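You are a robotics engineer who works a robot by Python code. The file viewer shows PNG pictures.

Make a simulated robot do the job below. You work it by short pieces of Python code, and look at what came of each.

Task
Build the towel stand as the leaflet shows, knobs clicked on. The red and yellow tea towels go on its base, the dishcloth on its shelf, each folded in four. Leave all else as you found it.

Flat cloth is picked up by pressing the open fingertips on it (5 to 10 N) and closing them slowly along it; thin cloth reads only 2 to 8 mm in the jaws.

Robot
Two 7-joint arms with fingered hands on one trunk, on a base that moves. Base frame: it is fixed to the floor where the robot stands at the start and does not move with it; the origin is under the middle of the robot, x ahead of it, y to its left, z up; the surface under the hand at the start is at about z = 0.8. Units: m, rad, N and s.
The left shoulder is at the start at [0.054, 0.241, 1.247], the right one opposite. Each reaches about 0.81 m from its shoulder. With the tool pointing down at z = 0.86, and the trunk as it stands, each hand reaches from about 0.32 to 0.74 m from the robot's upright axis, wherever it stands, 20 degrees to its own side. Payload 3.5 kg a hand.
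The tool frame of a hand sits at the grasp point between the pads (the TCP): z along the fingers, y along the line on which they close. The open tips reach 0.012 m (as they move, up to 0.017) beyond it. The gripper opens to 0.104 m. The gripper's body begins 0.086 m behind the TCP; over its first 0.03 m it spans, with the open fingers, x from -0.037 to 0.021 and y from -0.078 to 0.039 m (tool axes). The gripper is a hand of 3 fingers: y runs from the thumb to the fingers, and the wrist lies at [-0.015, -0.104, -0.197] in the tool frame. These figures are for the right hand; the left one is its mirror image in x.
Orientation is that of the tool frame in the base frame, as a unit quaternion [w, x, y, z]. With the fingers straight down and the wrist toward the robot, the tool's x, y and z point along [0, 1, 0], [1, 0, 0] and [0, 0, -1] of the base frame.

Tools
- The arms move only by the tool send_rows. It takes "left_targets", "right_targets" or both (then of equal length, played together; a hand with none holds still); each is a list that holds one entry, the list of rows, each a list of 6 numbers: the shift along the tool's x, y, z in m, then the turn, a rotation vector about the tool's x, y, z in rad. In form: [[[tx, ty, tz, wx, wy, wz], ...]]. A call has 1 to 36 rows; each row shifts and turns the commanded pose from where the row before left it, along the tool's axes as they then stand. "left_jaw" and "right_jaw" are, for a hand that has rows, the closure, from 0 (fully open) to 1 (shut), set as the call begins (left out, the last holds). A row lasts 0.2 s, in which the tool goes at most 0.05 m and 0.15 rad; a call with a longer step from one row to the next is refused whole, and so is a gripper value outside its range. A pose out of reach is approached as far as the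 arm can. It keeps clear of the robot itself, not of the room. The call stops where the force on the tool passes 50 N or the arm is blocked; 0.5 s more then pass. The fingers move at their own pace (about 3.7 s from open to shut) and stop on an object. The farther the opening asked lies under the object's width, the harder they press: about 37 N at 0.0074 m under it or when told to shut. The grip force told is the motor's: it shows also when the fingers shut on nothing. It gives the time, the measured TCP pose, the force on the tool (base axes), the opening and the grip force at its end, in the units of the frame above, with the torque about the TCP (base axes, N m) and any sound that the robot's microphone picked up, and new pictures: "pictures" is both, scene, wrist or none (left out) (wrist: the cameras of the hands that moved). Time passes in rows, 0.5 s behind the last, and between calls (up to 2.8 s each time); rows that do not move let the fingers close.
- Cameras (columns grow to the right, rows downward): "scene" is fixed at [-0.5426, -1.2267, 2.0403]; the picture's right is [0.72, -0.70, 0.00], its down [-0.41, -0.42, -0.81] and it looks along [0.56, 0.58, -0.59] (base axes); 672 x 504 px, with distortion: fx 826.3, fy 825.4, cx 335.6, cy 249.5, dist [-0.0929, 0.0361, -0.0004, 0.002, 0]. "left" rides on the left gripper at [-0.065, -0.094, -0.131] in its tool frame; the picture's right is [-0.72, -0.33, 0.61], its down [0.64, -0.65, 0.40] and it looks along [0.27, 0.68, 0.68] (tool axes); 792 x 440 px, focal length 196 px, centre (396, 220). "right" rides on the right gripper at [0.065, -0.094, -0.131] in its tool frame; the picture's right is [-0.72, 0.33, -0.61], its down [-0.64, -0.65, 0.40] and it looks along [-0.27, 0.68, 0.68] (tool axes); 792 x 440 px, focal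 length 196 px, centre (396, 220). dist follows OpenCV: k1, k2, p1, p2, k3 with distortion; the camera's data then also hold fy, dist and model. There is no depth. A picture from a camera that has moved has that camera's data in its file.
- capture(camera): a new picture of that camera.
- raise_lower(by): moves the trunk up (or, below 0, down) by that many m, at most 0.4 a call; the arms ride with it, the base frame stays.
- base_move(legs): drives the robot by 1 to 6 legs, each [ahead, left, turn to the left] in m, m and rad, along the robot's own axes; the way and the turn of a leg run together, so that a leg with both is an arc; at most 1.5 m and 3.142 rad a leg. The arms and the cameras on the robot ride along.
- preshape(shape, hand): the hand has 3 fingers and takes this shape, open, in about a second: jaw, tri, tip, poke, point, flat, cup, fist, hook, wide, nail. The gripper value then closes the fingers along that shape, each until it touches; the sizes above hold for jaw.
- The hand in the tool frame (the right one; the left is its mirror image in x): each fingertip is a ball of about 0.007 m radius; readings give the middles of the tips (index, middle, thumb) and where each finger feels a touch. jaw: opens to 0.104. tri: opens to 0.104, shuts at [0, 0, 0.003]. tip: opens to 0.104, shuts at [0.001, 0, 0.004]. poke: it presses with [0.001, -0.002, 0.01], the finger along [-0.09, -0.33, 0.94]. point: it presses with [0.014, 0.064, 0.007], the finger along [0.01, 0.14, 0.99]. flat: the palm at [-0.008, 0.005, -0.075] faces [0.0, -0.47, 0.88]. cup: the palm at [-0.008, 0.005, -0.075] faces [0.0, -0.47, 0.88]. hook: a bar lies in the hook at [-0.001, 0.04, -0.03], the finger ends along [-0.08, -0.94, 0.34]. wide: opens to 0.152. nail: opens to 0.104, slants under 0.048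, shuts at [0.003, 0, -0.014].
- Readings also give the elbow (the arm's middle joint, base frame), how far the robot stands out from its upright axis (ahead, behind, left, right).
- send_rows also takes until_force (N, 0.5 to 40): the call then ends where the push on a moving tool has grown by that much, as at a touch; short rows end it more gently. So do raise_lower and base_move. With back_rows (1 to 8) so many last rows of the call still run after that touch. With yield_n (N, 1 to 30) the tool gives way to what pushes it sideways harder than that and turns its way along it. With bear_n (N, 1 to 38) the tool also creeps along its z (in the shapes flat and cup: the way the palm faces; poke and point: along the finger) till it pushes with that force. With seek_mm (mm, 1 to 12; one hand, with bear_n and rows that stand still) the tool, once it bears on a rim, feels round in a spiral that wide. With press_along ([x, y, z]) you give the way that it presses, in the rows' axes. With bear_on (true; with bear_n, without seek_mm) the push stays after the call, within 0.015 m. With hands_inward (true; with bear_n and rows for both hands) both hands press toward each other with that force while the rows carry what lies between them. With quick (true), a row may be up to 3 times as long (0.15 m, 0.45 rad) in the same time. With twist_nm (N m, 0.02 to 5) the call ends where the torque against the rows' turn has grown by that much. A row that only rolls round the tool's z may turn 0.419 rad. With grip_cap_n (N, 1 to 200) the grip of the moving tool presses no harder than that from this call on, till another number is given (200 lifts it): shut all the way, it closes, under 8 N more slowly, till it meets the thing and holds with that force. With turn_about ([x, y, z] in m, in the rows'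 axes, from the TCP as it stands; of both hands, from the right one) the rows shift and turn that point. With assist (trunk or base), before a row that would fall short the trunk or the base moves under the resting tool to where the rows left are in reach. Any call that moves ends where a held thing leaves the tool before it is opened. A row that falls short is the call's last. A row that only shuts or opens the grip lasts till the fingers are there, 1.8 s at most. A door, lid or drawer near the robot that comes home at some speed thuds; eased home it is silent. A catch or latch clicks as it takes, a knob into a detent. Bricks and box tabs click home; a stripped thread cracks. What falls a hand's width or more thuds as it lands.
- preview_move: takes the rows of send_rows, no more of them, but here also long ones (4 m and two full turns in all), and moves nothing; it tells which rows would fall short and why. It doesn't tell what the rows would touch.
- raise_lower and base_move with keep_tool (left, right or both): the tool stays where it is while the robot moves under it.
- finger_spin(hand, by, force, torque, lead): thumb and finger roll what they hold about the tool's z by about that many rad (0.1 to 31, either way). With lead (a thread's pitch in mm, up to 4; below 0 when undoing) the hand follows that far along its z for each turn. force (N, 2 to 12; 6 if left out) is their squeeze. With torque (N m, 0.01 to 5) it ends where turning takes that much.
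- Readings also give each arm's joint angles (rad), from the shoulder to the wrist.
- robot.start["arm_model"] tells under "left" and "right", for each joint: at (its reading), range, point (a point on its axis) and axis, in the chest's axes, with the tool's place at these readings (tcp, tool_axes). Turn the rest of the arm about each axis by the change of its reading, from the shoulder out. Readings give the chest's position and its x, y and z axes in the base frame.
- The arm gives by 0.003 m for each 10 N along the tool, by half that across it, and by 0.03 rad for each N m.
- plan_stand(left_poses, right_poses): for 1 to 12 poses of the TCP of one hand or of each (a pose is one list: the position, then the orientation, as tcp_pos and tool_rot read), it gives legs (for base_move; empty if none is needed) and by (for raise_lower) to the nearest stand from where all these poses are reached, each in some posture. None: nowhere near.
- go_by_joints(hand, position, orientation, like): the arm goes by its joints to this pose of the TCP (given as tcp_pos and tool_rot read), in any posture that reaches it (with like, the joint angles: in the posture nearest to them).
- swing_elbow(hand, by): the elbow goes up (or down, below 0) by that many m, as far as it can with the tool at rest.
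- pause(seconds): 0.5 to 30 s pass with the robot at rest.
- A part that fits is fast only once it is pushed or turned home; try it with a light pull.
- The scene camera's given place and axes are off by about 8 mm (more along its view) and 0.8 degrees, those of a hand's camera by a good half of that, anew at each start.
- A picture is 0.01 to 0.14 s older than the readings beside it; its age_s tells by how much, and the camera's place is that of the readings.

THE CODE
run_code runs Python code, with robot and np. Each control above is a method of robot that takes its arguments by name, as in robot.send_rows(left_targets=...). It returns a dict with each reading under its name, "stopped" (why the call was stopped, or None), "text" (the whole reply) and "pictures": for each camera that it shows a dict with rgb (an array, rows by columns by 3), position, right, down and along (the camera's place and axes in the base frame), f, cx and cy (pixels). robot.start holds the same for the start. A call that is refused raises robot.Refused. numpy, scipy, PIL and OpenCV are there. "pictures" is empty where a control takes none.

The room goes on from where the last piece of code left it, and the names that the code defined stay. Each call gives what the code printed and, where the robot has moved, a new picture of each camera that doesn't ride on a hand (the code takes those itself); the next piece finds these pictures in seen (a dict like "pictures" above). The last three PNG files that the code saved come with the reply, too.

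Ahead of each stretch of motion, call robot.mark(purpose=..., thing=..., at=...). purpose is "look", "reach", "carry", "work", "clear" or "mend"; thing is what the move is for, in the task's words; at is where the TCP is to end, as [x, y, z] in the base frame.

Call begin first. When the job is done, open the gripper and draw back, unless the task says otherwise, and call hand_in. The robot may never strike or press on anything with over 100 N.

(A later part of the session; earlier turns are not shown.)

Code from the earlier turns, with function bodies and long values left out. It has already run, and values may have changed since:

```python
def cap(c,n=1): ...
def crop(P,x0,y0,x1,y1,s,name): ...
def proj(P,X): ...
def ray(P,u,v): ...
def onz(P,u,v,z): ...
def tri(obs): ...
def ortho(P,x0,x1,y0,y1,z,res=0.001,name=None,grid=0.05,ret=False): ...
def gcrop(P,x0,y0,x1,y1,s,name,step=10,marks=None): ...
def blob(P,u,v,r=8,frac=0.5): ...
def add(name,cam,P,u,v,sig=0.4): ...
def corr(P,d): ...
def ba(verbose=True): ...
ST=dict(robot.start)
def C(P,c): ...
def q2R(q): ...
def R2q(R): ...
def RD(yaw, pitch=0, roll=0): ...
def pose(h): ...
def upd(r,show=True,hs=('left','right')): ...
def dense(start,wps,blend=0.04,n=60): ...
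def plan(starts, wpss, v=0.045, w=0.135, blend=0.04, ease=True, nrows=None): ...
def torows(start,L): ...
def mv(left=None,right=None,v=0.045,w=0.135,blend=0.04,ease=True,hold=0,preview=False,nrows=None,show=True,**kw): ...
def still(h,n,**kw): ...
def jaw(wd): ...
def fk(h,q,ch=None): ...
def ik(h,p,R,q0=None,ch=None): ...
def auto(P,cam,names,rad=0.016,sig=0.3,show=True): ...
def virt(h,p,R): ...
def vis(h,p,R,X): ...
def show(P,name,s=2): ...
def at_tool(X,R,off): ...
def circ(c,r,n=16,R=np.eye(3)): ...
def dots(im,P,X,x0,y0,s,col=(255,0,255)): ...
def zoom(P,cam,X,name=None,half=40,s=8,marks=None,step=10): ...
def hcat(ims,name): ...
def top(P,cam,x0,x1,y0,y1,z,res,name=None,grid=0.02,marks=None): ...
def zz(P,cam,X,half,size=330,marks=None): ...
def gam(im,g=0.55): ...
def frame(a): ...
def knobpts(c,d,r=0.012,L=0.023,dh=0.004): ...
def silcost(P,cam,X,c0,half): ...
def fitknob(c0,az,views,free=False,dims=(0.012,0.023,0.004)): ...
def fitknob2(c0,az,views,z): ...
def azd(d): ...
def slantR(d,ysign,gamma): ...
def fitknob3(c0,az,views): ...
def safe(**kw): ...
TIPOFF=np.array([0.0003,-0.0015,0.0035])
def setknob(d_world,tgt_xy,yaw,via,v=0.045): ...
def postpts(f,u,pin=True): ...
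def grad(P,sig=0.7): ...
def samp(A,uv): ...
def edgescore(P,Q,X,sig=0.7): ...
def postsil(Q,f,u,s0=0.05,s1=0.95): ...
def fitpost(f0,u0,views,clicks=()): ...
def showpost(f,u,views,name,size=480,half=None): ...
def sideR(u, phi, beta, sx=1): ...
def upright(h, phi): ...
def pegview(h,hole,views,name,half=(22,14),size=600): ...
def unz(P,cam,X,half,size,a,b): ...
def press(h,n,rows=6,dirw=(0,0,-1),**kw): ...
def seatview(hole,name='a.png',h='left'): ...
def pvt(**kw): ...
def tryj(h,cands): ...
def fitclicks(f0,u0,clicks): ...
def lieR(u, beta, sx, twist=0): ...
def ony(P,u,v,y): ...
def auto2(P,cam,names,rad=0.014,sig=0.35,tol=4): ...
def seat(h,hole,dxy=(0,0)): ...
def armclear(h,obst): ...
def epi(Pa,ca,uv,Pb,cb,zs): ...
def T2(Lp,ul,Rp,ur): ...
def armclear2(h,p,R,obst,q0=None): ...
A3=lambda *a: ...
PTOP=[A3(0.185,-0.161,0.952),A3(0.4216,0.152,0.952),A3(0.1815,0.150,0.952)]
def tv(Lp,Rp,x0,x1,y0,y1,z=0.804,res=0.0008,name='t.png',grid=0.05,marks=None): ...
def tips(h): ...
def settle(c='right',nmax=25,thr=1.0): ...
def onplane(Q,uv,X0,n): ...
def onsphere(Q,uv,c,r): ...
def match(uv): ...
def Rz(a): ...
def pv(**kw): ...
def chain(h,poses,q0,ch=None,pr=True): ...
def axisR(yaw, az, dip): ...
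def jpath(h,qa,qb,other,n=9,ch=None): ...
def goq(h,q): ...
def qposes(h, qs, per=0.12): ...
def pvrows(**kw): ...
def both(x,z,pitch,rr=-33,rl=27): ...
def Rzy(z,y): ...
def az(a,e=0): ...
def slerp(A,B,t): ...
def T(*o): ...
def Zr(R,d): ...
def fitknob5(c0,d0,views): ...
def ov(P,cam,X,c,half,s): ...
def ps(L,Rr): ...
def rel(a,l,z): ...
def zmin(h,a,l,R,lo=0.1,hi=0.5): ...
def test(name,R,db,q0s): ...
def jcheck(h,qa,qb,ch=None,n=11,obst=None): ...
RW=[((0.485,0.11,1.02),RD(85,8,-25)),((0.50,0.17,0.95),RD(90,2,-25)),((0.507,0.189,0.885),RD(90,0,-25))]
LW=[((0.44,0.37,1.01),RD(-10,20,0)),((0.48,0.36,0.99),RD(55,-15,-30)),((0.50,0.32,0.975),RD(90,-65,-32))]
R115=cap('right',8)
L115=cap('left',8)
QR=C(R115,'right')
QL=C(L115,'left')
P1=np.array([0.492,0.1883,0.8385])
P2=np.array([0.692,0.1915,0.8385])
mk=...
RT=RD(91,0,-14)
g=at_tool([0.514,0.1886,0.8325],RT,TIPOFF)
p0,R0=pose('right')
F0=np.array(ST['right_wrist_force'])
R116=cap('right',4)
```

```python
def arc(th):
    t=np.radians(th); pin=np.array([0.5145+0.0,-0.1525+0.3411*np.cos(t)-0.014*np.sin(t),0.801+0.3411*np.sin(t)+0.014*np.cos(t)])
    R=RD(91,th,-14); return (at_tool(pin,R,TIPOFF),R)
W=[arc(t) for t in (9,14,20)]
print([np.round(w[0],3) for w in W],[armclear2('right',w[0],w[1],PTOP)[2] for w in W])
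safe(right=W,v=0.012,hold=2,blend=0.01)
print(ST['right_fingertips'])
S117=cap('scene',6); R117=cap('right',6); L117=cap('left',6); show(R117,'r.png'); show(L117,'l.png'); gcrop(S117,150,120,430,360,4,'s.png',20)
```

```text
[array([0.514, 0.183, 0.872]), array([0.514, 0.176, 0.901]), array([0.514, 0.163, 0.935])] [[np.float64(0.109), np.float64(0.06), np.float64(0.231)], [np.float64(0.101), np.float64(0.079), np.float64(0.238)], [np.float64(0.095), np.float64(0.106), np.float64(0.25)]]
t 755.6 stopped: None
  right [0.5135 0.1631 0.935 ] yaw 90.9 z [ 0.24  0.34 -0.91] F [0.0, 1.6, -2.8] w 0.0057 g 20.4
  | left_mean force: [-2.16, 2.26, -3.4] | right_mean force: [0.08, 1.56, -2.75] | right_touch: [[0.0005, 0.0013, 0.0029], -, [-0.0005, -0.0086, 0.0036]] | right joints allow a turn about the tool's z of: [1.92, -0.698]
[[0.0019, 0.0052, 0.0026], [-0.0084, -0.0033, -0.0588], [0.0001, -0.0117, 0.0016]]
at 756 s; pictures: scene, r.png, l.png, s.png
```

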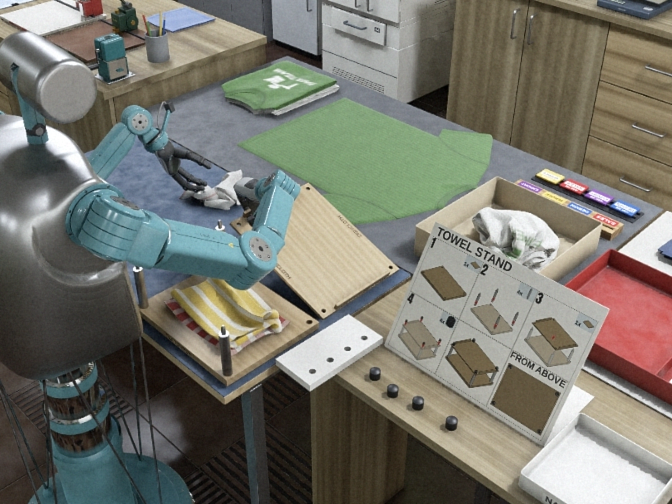

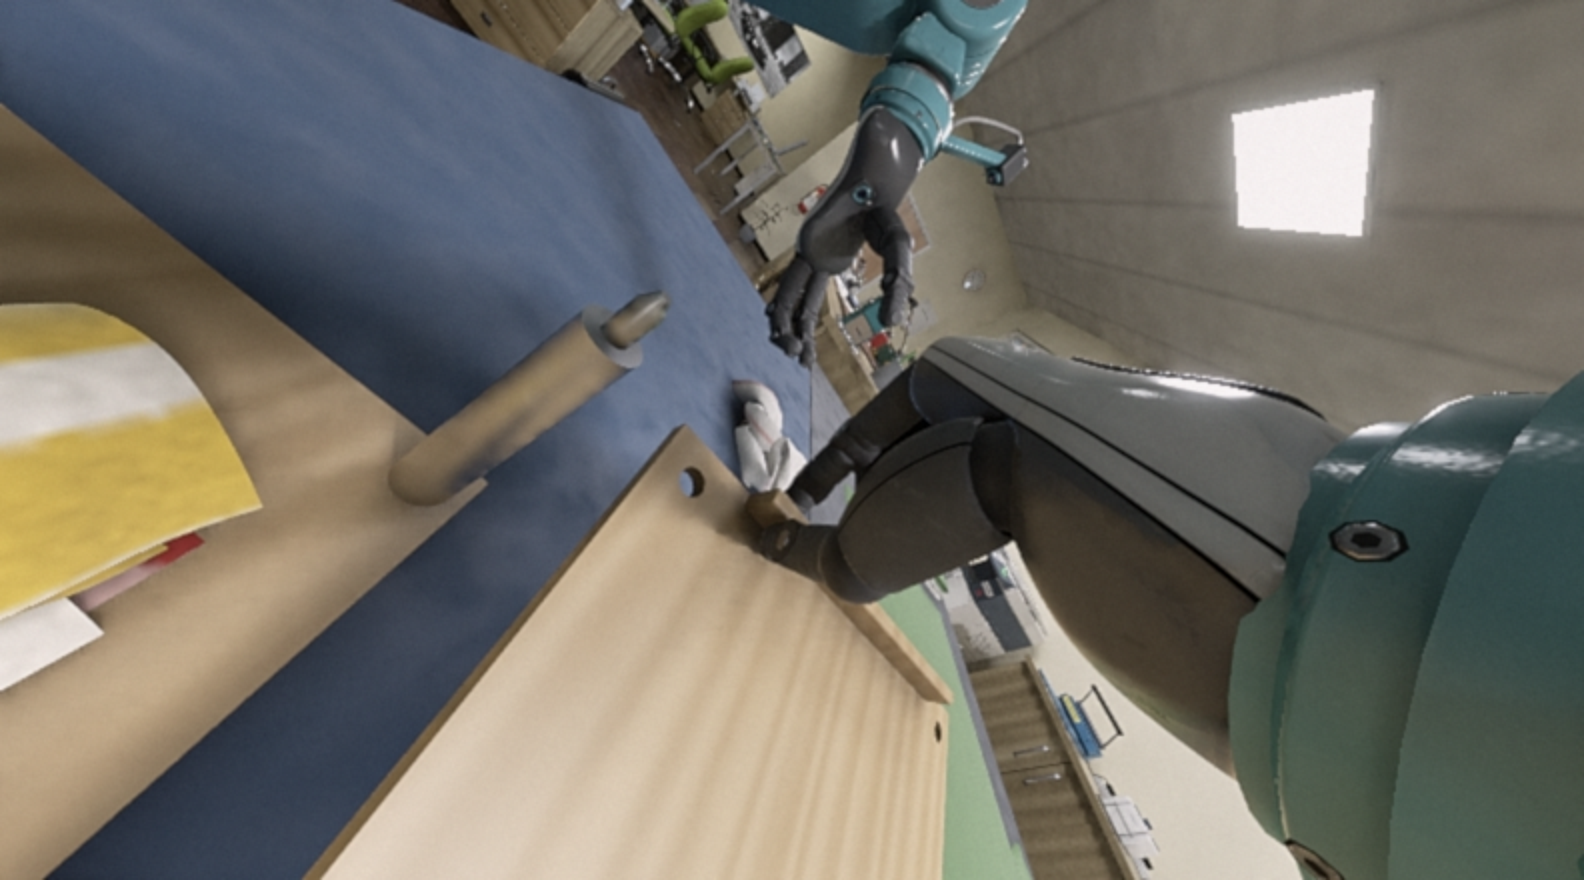

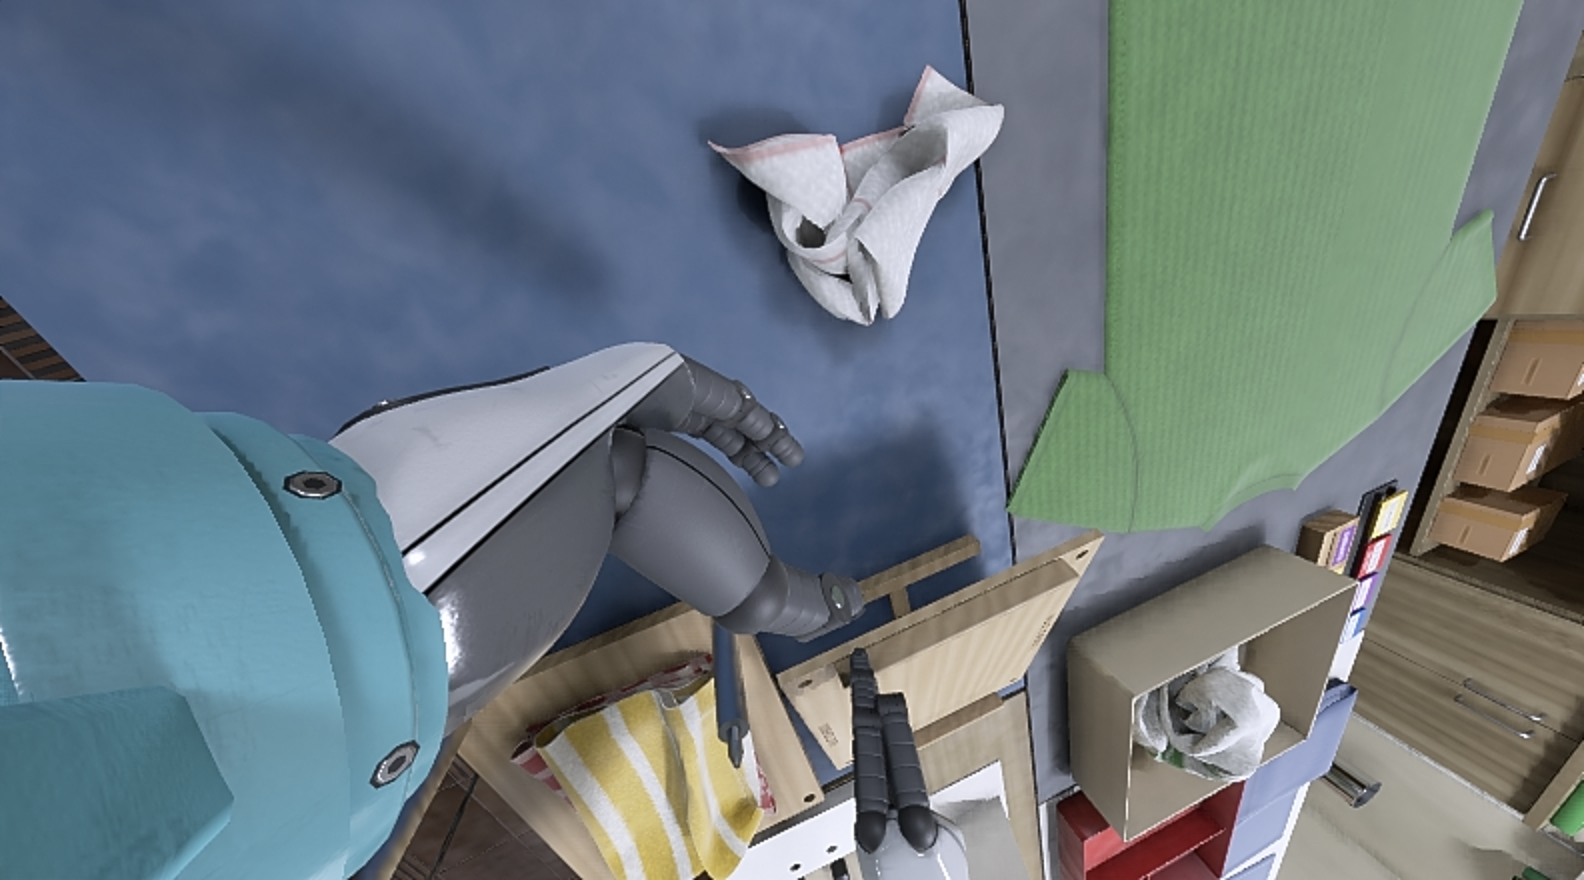

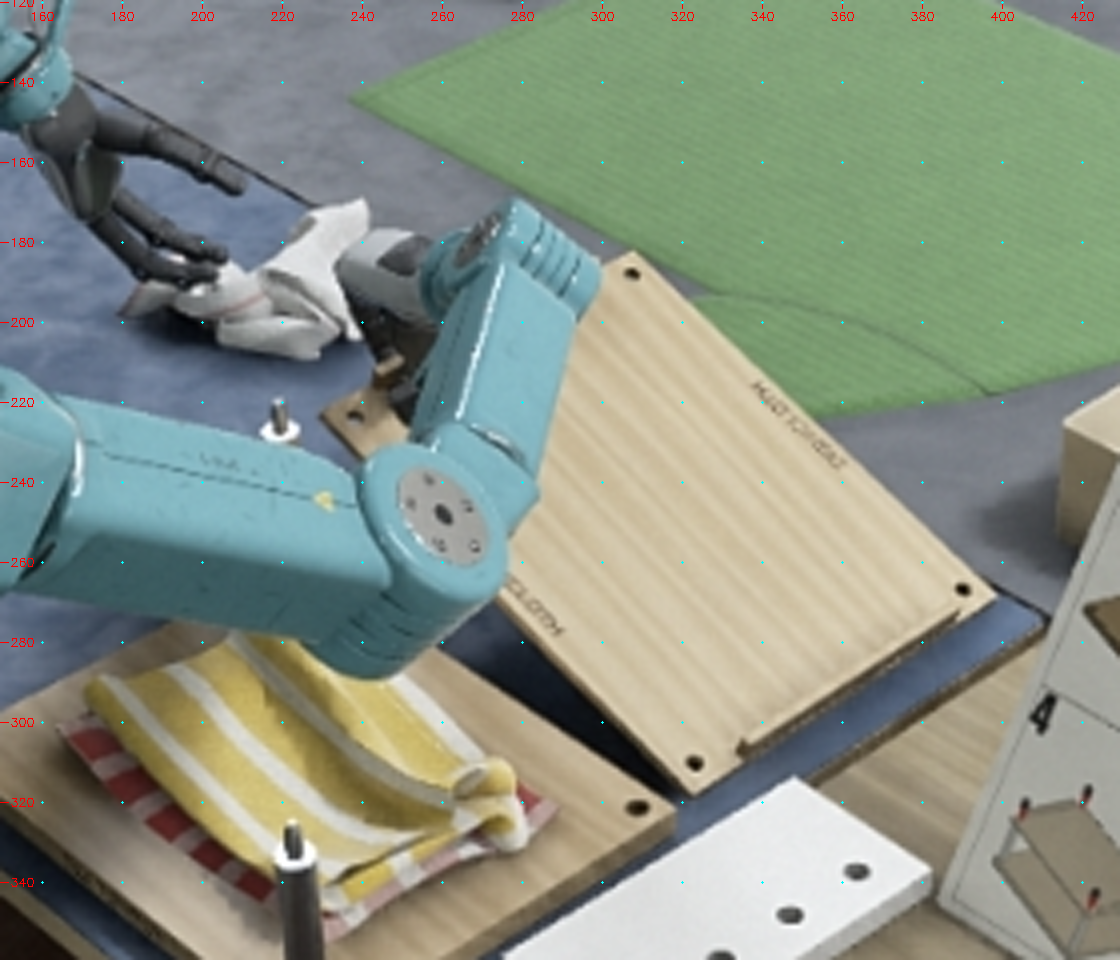

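```python
import inspect
S118=cap('scene',3); L118=cap('left',3); R118=cap('right',3)
show(S118,'s.png',2); show(L118,'l.png',2); show(R118,'r.png',2)
```

```text
at 756 s; pictures: s.png, l.png, r.png
```

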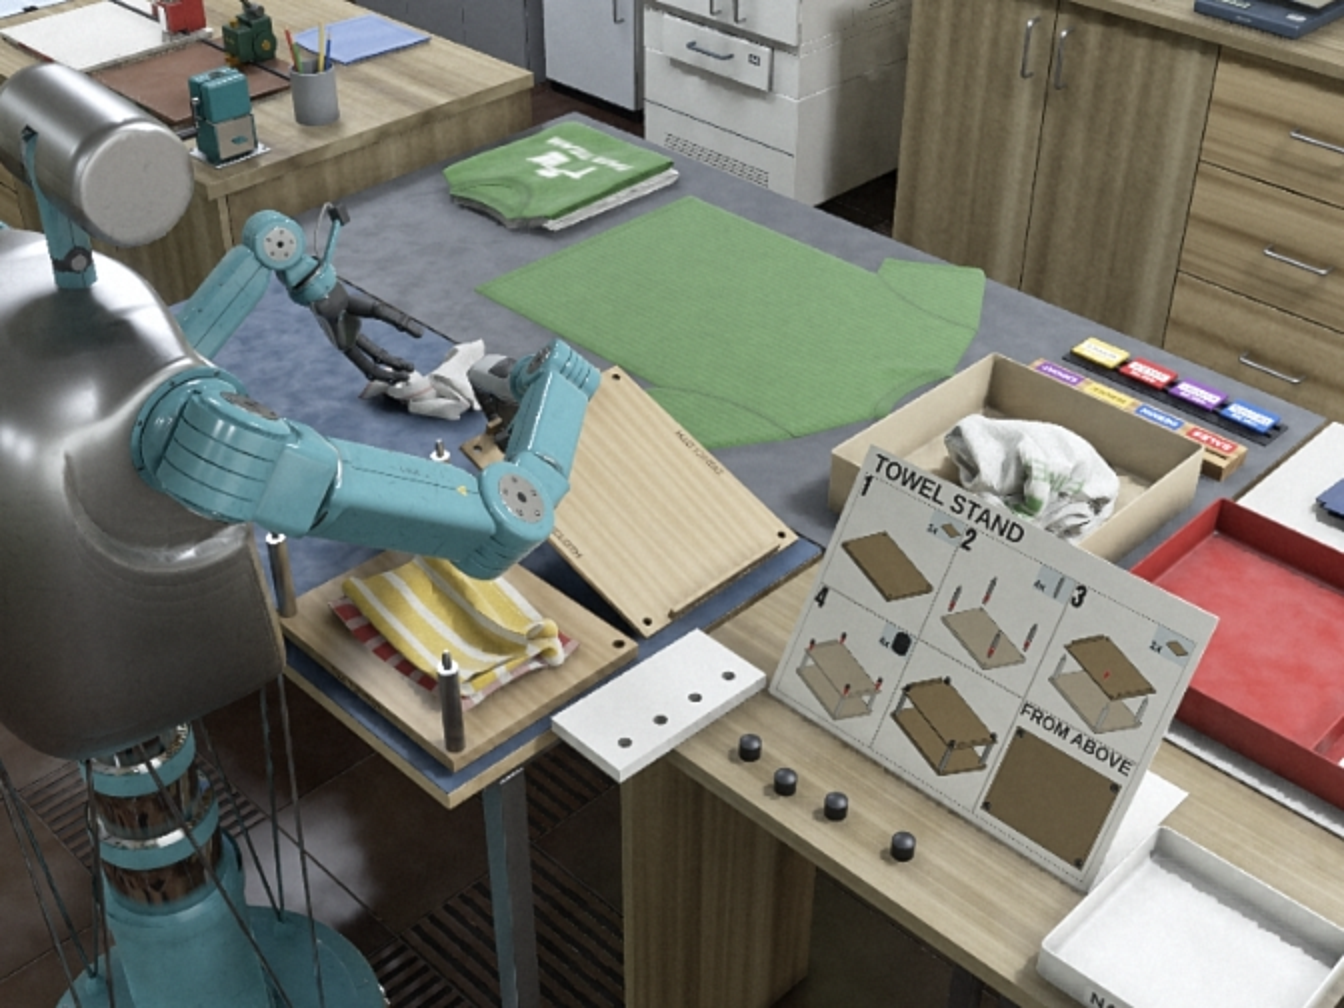

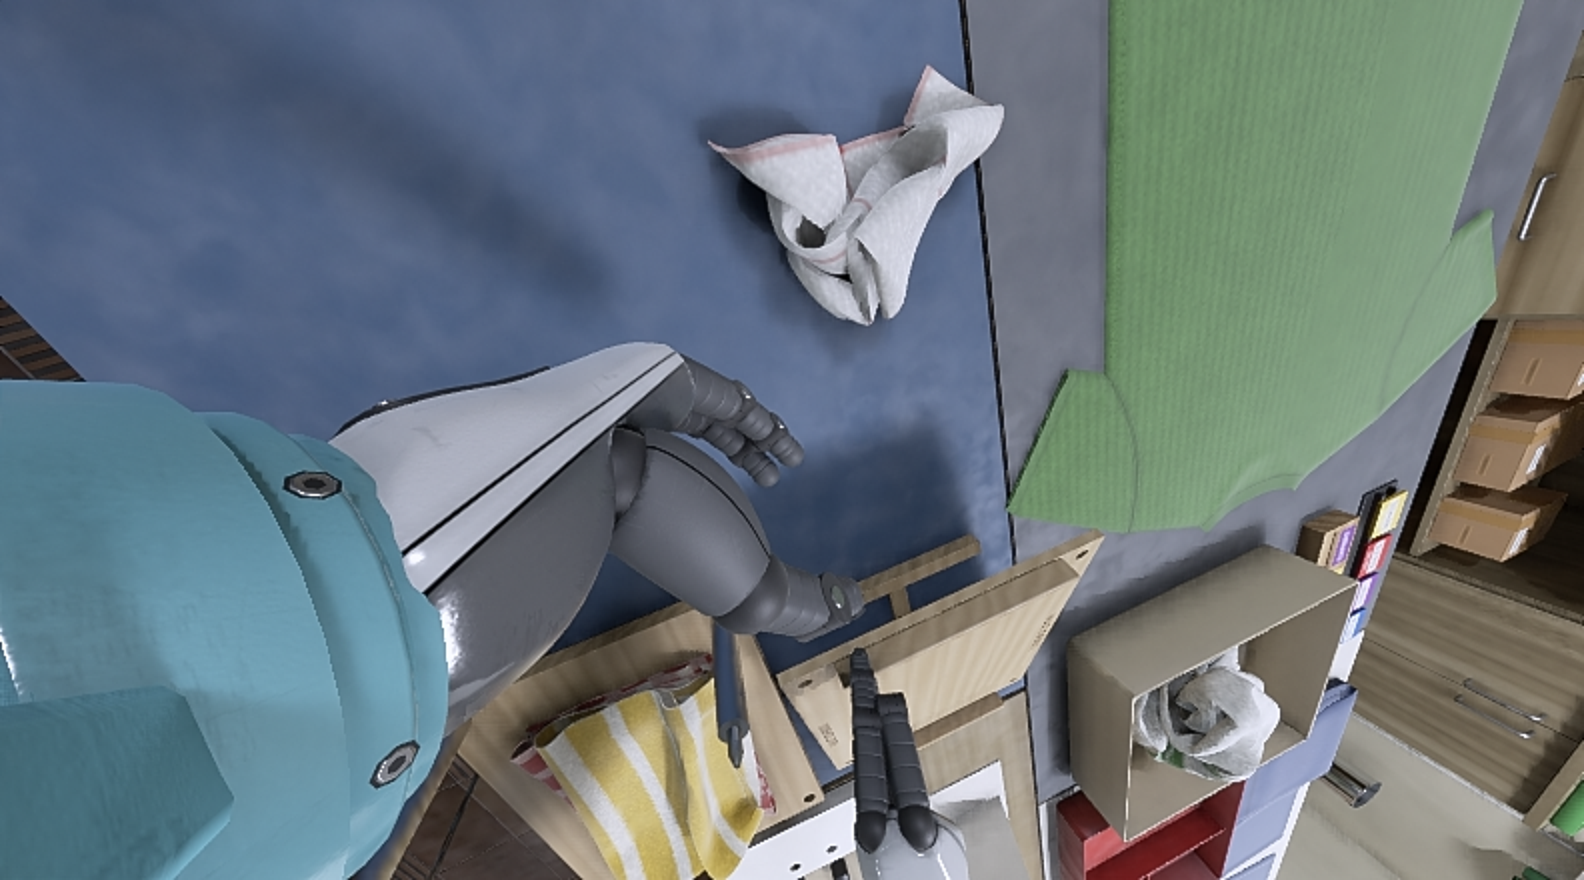

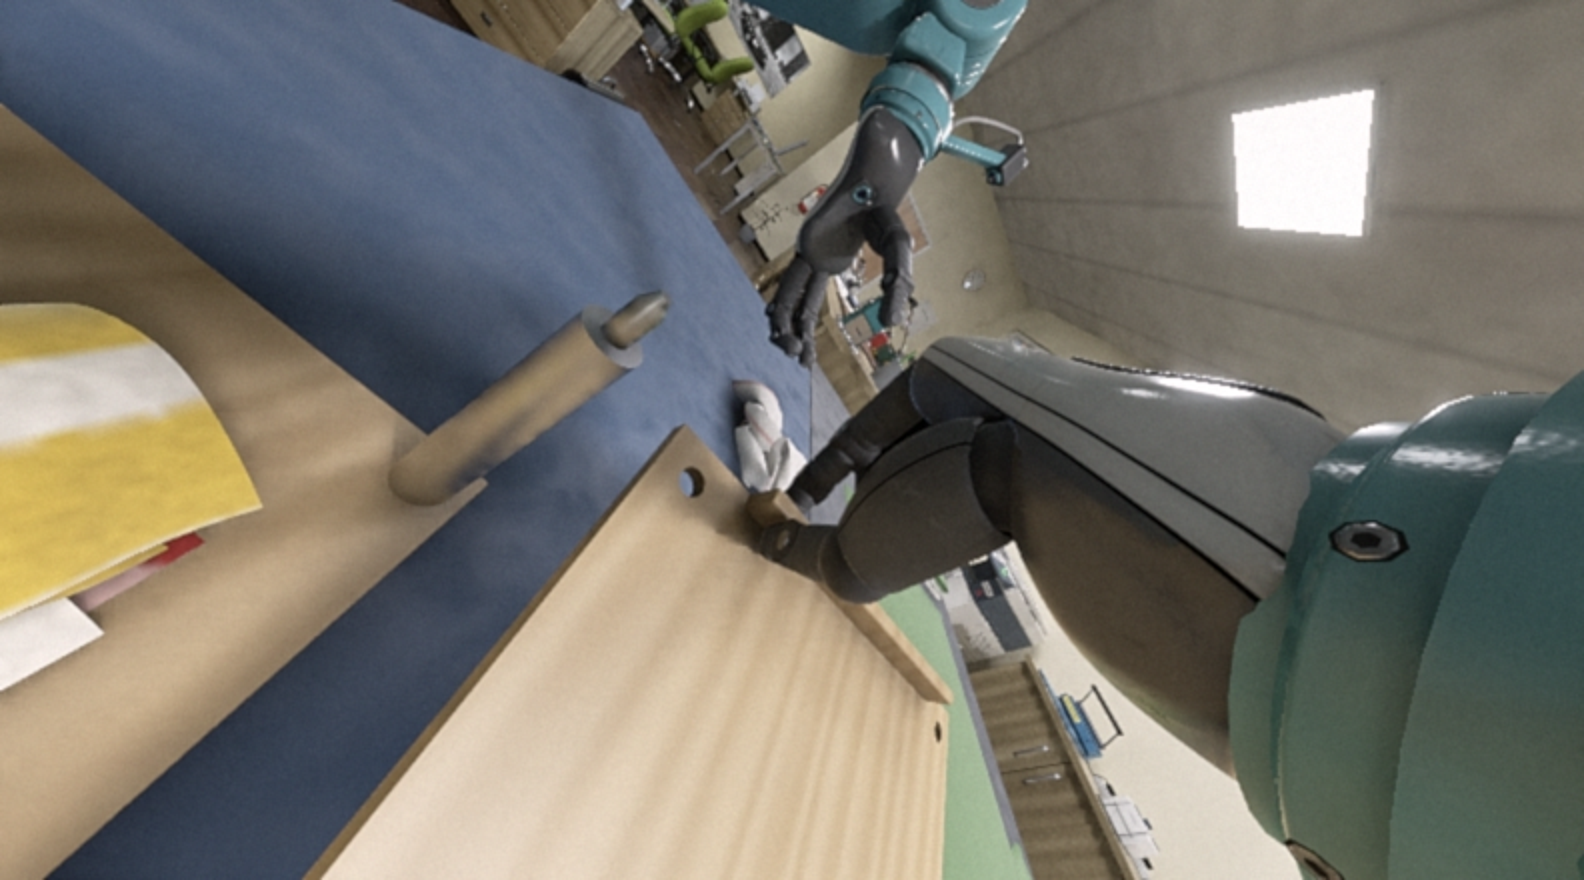

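```python
from PIL import Image
def crops(lst,half=14,s=10,name='c.png'):
    ims=[]
    for Q,u,v in lst:
        x0=int(round(u))-half;y0=int(round(v))-half
        im=Image.fromarray(Q['rgb']).crop((x0,y0,x0+2*half+1,y0+2*half+1)).resize(((2*half+1)*s,(2*half+1)*s),Image.BICUBIC)
        a=np.array(im).copy()
        cx=int((u-x0+0.5)*s);cy=int((v-y0+0.5)*s)
        a[cy,cx-12:cx+13]=(255,0,0);a[cy-12:cy+13,cx]=(255,0,0)
        ims.append(a)
    n=len(ims);cols=min(4,n);rows=(n+cols-1)//cols
    H=ims[0].shape[0]
    out=np.zeros((rows*(H+4),cols*(H+4),3),np.uint8)
    for i,a in enumerate(ims):
        out[(i//cols)*(H+4):(i//cols)*(H+4)+H,(i%cols)*(H+4):(i%cols)*(H+4)+H]=a
    Image.fromarray(out).save(name)
obs=[(S118,307.3,187.6),(S118,390.2,267.6),(S118,322.7,310.2),(S118,238.7,223.2),(L118,541.2,276.2),(L118,402.7,341.2),(R118,345.7,240.2),(R118,468.7,365.2)]
crops(obs)
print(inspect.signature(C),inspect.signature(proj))
print(S118.keys())
```

```text
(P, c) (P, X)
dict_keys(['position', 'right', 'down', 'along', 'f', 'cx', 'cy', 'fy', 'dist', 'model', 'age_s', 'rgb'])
at 756 s; pictures: c.png
```

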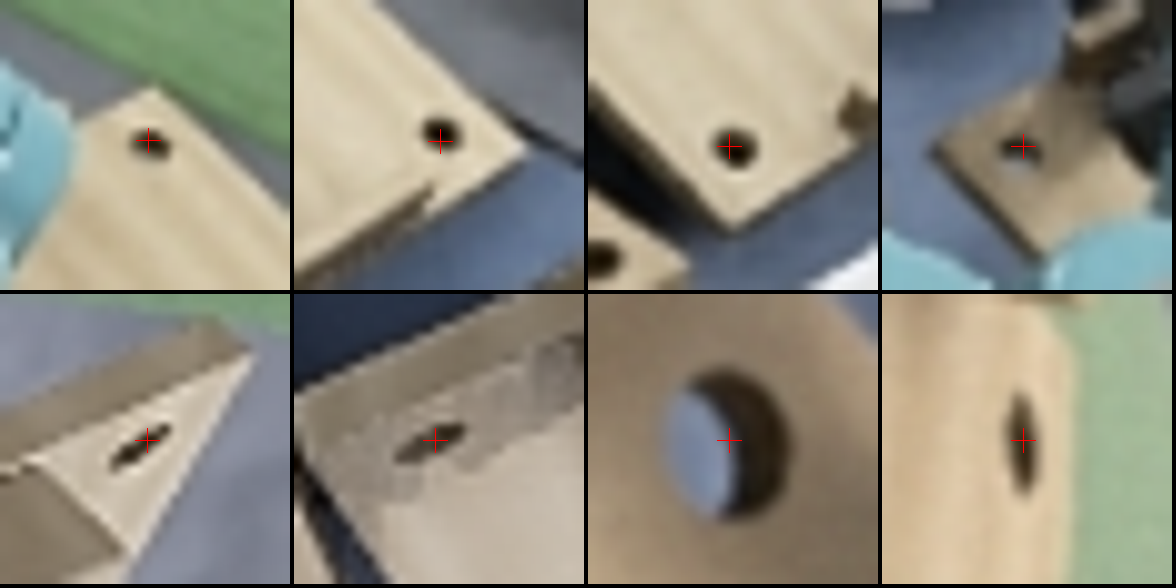

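```python
from scipy.optimize import least_squares
from scipy.spatial.transform import Rotation as Rot
# shelf frame: origin centre of top face, x far (+), y left, z up (rails side)
SH={'NL':np.array([-0.119,0.15575,0]),'NR':np.array([-0.119,-0.15575,0]),'FL':np.array([0.119,0.15575,0]),'FR':np.array([0.119,-0.15575,0])}
def fitshelf(obs,p0,r0,wts=None):
    def res(x):
        R=Rot.from_rotvec(x[3:]).as_matrix();o=[]
        for Q,k,u,v in obs:
            X=x[:3]+R@(SH[k] if isinstance(k,str) else np.array(k))
            uv=np.array(proj(Q,X)[0]).ravel()[:2]
            d=np.linalg.norm(X-np.array(Q['position']))
            o+=list((uv-[u,v])*d/Q['f']*1000)
        return np.array(o)
    s=least_squares(res,np.r_[p0,r0])
    print('res mm',np.round(s.fun,1))
    return s.x[:3],Rot.from_rotvec(s.x[3:]).as_matrix()
Sc=C(S118,'scene');Lc=C(L118,'left');Rc=C(R118,'right')
obs=[(Sc,'FL',307.5,188.1),(Sc,'FR',390.2,267.0),(Sc,'NR',323.0,310.4),(Sc,'NL',238.7,223.9),(Lc,'FL',540.6,276.8),(Lc,'NL',402.3,341.4),(Rc,'NL',345.5,240.5),(Rc,'FL',468.6,365.5)]
ps_,Rs_=fitshelf(obs,[0.595,0.01,0.87],[0.35,0,0])
print(ps_,Rot.from_matrix(Rs_).as_euler('xyz',degrees=True))
for k in SH: print(k,np.round(ps_+Rs_@SH[k],4))
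for y in (0.1725,-0.1725): print(np.round(ps_+Rs_@[0,y,-0.006],4))
print(RD(90,-70,-32))
```

```text
res mm [ 0.2 -0.5  0.2  0.2  0.8  0.3 -0.6 -0.5 -1.1 -1.3 -1.7 -0.   0.8  0.2  1.6  0.7]
[0.59648192 0.00838809 0.86525551] [20.18451948 -0.04404714  1.91140816]
NL [0.4726 0.1505 0.9189]
NR [ 0.4825 -0.1417  0.8114]
FL [0.7105 0.1585 0.9191]
FR [ 0.7203 -0.1337  0.8116]
[0.591  0.1723 0.9191]
[ 0.6019 -0.1514  0.8001]
[[-0.8480481   0.          0.52991926]
 [-0.49796122  0.34202014 -0.79690454]
 [-0.18124306 -0.93969262 -0.29004953]]
at 756 s; pictures: none, as the robot has not moved
```

```python
def gripL(ps,Rs,depth=0.04,xo=0.0,ang=32):
    a=np.radians(ang)
    y=-Rs[:,2]; z=np.cos(a)*(-Rs[:,1])+np.sin(a)*Rs[:,0]; x=np.cross(y,z)
    return ps+Rs@[xo,0.1725-depth,-0.003],np.c_[x,y,z]
pg,Rg=gripL(ps_,Rs_)
print(pg,Rg)
pr,Rr=pose('right');print(pr,Rr)
pl,Rl=pose('left')
W=[(pg-0.10*Rg[:,2],Rg),(pg,Rg)]
print(W[0][0],pl)
print(pv(left=W))
chain('left',[(pl,Rl)]+W,np.array(ST['left_joint angles']))
# overlay path on left pic
X=[pg,pg-0.05*Rg[:,2]]
import cv2
im=cv2.resize(L118['rgb'],None,fx=2,fy=2,interpolation=cv2.INTER_CUBIC)
for s in np.linspace(0,0.1,6):
    for yo,c in ((-0.04,(255,0,0)),(0.04,(0,255,0))):
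        uv=np.array(proj(Lc,pg-s*Rg[:,2]+yo*Rg[:,1])[0]).ravel()
        cv2.circle(im,(int(uv[0]*2+1),int(uv[1]*2+1)),3,c,-1)
Image.fromarray(im[450:880,600:1200]).resize((1200,860)).save('l.png')
```

```text
[0.59226641 0.13371504 0.90815815] [[-0.83084597 -0.01078753  0.55639789]
 [-0.52537946  0.3448767  -0.77784091]
 [-0.18349769 -0.93858601 -0.29220696]]
[0.5135 0.1631 0.935 ] [[-0.9708007  -0.01464766  0.23943986]
 [ 0.06937334  0.93834259  0.33867467]
 [-0.22963741  0.34539635 -0.90992748]]
[0.53662662 0.21149913 0.93737884] [0.5002 0.3192 0.9749]
OK
[0.5   0.319 0.975] [ 0.49  0.23 -0.01  1.84  0.6  -1.72  2.24] 0.0 0.0 elbow [0.15 0.43 0.99] forearm down -31
[0.537 0.211 0.937] [ 0.52  0.02 -0.16  1.62  0.43 -1.48  2.32] 0.0 0.0 elbow [0.16 0.37 0.99] forearm down -21
[0.592 0.134 0.908] [ 0.72 -0.13 -0.24  1.16  0.34 -1.23  2.33] 0.0 0.0 elbow [0.2  0.32 1.03] forearm down -7
at 756 s; pictures: scene, l.png
```

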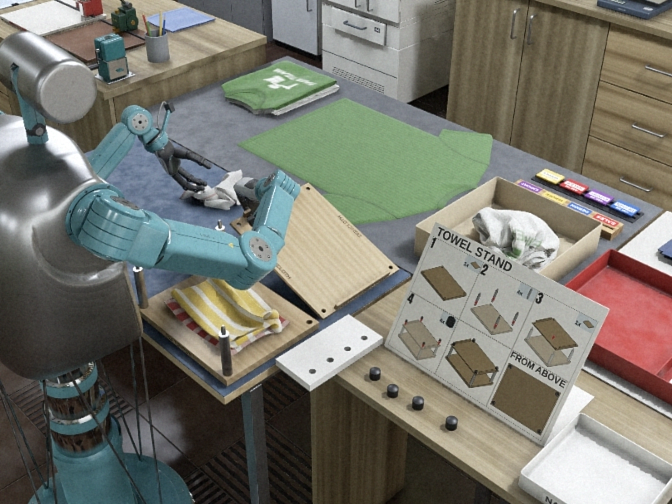

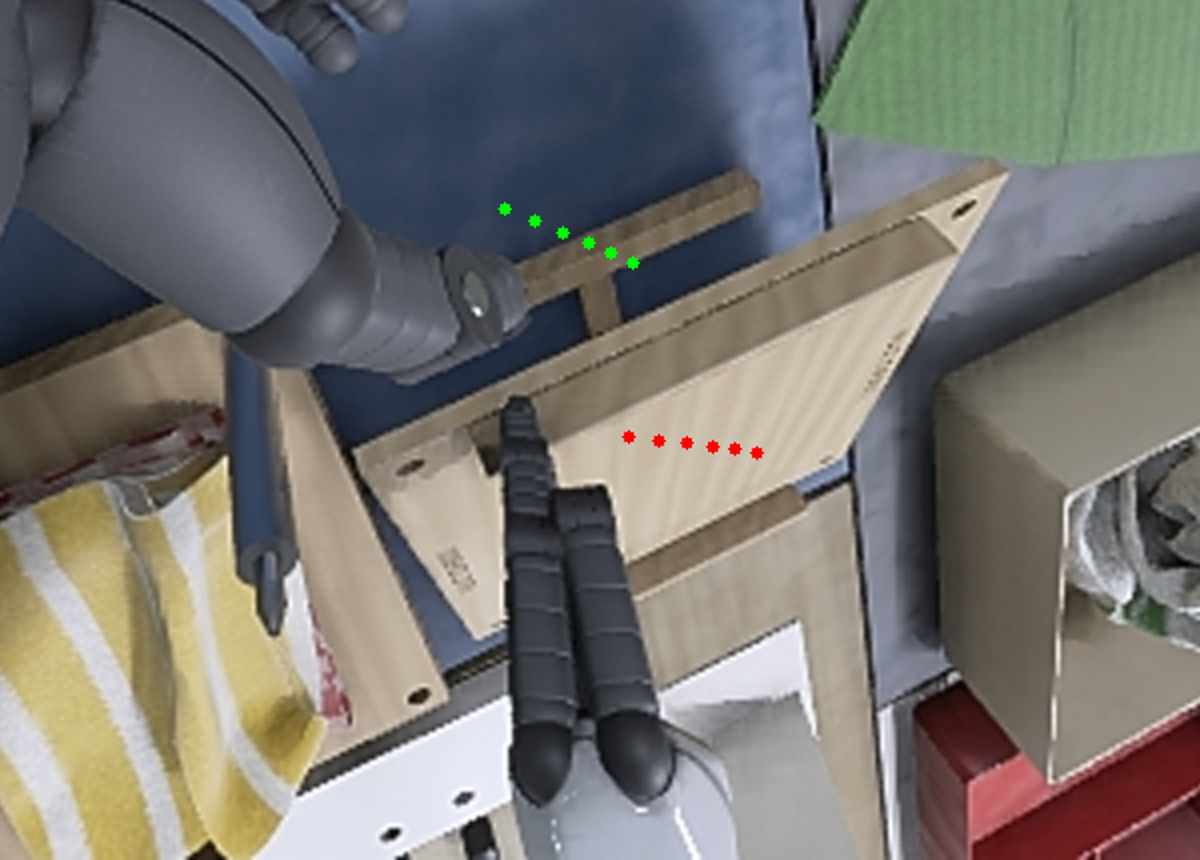

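```python
robot.mark(purpose='reach',thing='shelf',at=[float(v) for v in pg])
r=safe(left=[(pg-0.11*Rg[:,2],Rg),(pg-0.06*Rg[:,2],Rg)],v=0.03,w=0.08)
r=safe(left=[(pg,Rg)],v=0.012,until_force=5,pictures='both')
L119=cap('left',2);R119=cap('right',2)
show(L119,'l.png',2); show(R119,'r.png',2)
```

```text
t 757.3 stopped: None
  left [0.559  0.1793 0.9265] yaw 91.0 z [ 0.56 -0.78 -0.29] F [-2.5, 2.6, -3.8] w 0.0592 g 0.1
  | right_touch: [[0.0007, 0.0007, 0.003], -, [0.0, -0.0074, 0.0018]] | left joints allow a turn about the tool's z of: [3.142, -1.571]
t 760.1 stopped: None
  left [0.5926 0.134  0.9078] yaw 92.3 z [ 0.56 -0.78 -0.29] F [-2.8, 2.7, -2.8] w 0.0592 g 0.2
  | right_touch: [[0.0015, 0.0009, 0.0037], -, [-0.0003, -0.0069, 0.0019]] | left joints allow a turn about the tool's z of: [1.571, -0.873]
at 760 s; pictures: scene, l.png, r.png
```

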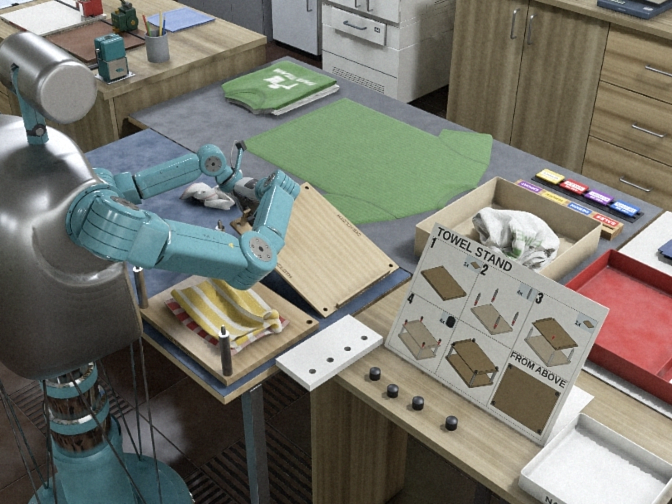

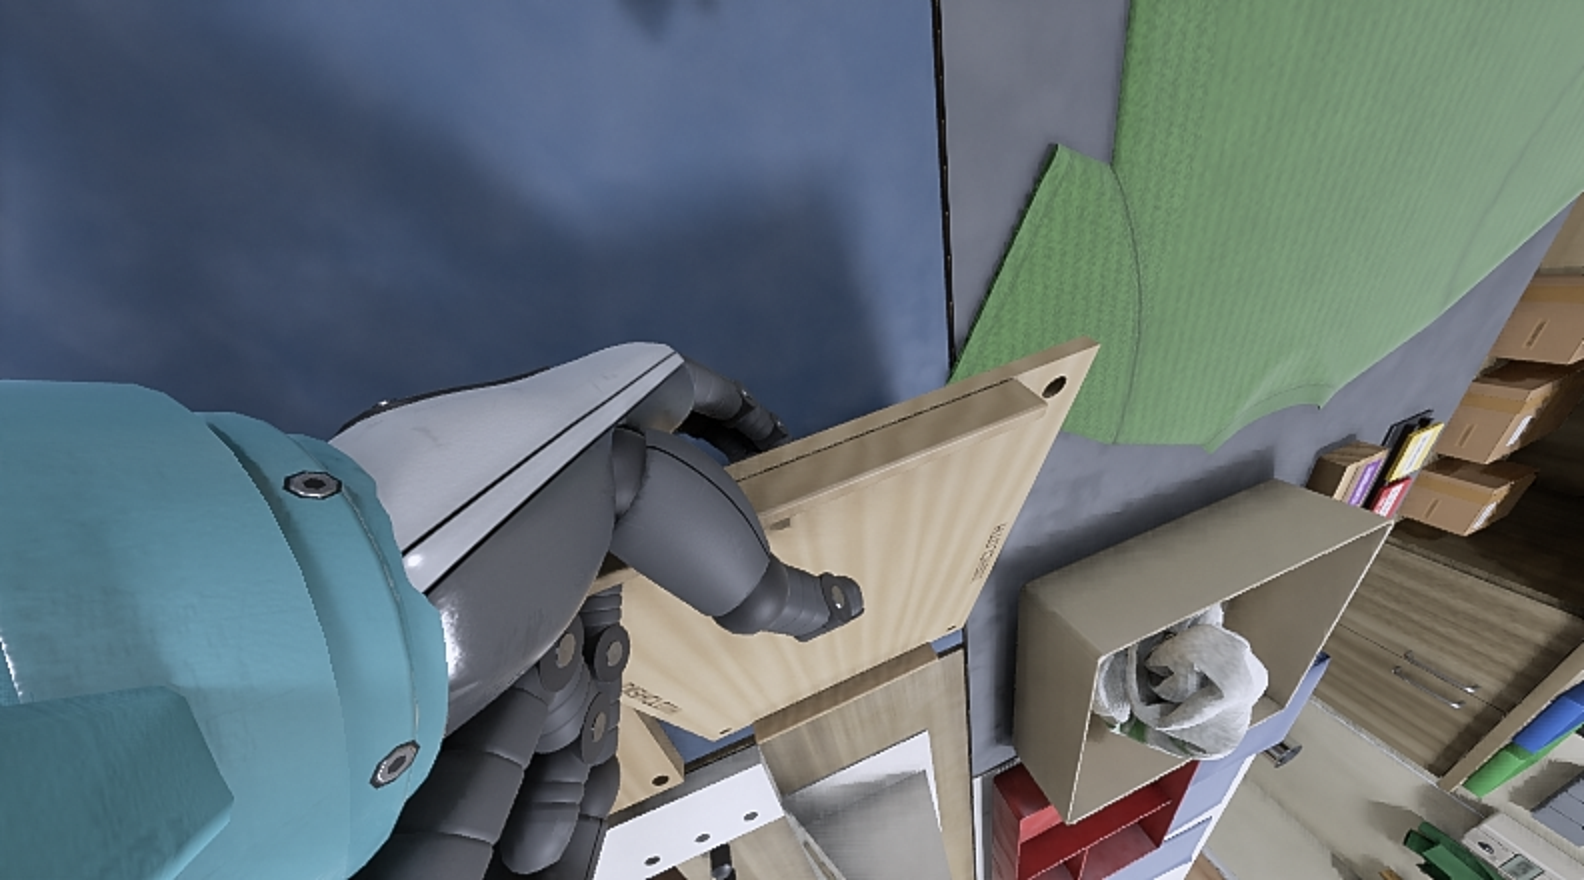

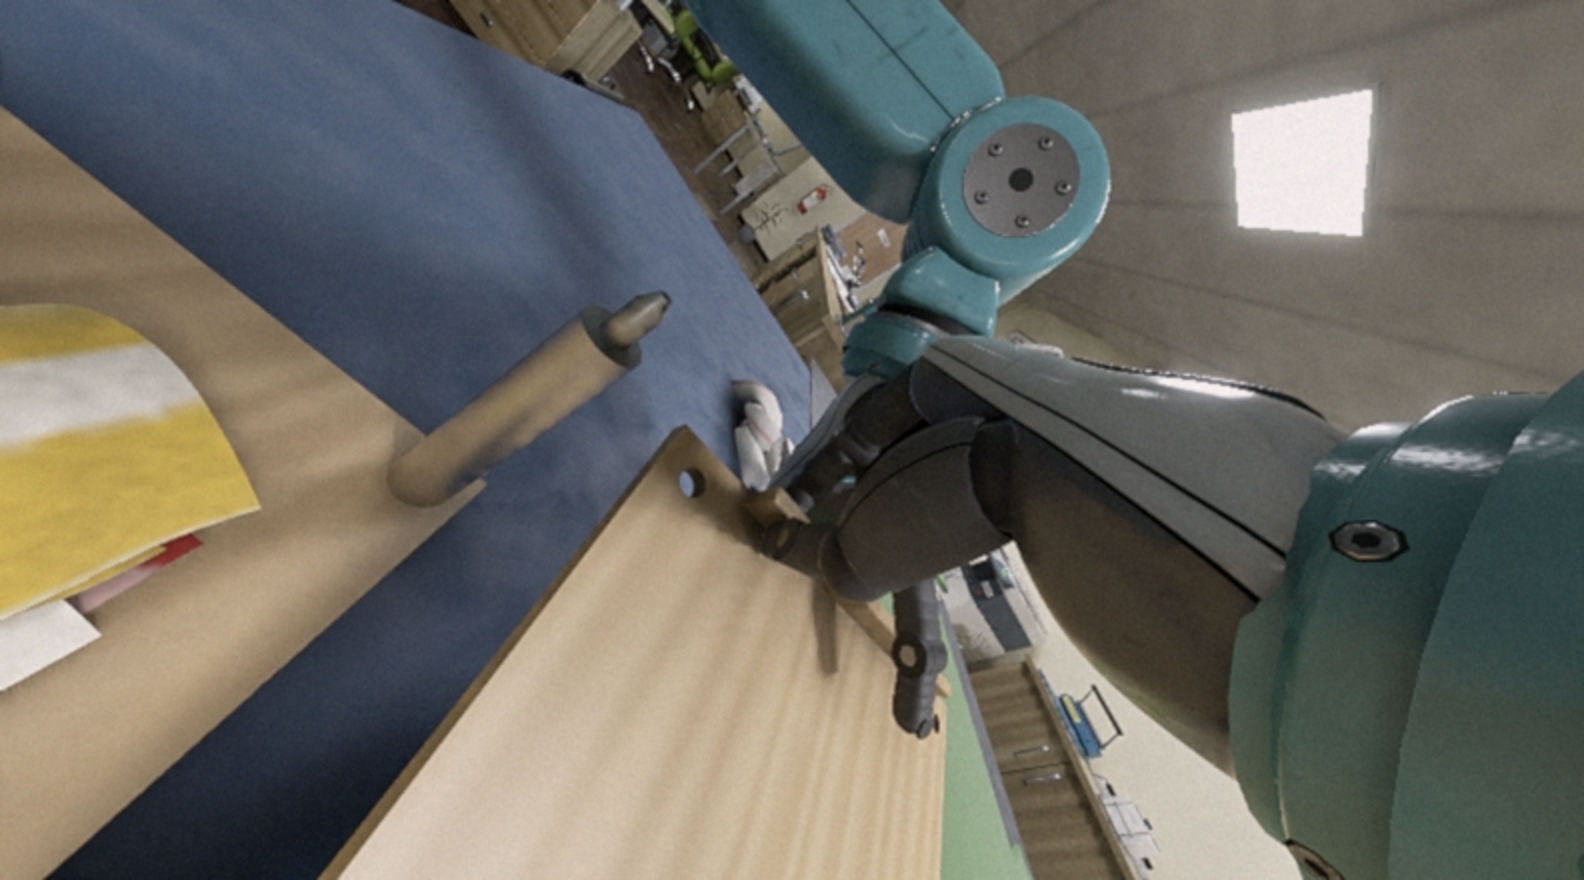

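```python
robot.mark(purpose='reach',thing='shelf',at=[float(v) for v in pg])
r=still('left',12,left_jaw=1.0,grip_cap_n=14)
print(r.get('left_touch'),r.get('left_fingertips'),r.get('right_touch'),r.get('right_wrist_force'),r.get('left_ft_torque'))
S120=cap('scene',2);L120=cap('left',2);R120=cap('right',2)
gcrop(L120,280,140,580,400,4,'l.png',20); gcrop(R120,320,180,520,420,4,'r.png',20)
```

```text
t 765.6 stopped: None
  left [0.5927 0.1349 0.9082] yaw 92.7 z [ 0.56 -0.77 -0.3 ] F [-1.1, 1.1, -3.1] w 0.0103 g 14.7
  | left_mean force: [-2.24, 1.99, -2.84] | left_touch: [[-0.0047, 0.0036, 0.0025], [0.0112, 0.0043, 0.0043], [-0.0019, -0.0217, -0.0382]] | right_mean force: [-0.86, 1.55, -1.08] | right_touch: [[0.002, 0.0026, 0.0043], [-0.0063, 0.03, -0.0388], [-0.0001, -0.0066, 0.002]] | left joints allow a turn about the tool's z of: [1.571, -0.873]
[[-0.0047, 0.0036, 0.0025], [0.0112, 0.0043, 0.0043], [-0.0019, -0.0217, -0.0382]] [[-0.0048, 0.0091, 0.0023], [0.011, 0.0084, 0.0045], [-0.0007, -0.0106, 0.0008]] [[0.002, 0.0026, 0.0043], [-0.0063, 0.03, -0.0388], [-0.0001, -0.0066, 0.002]] [-1.5, 2.2, 1.0] [0.01, -0.4, 0.06]
at 766 s; pictures: scene, l.png, r.png
```

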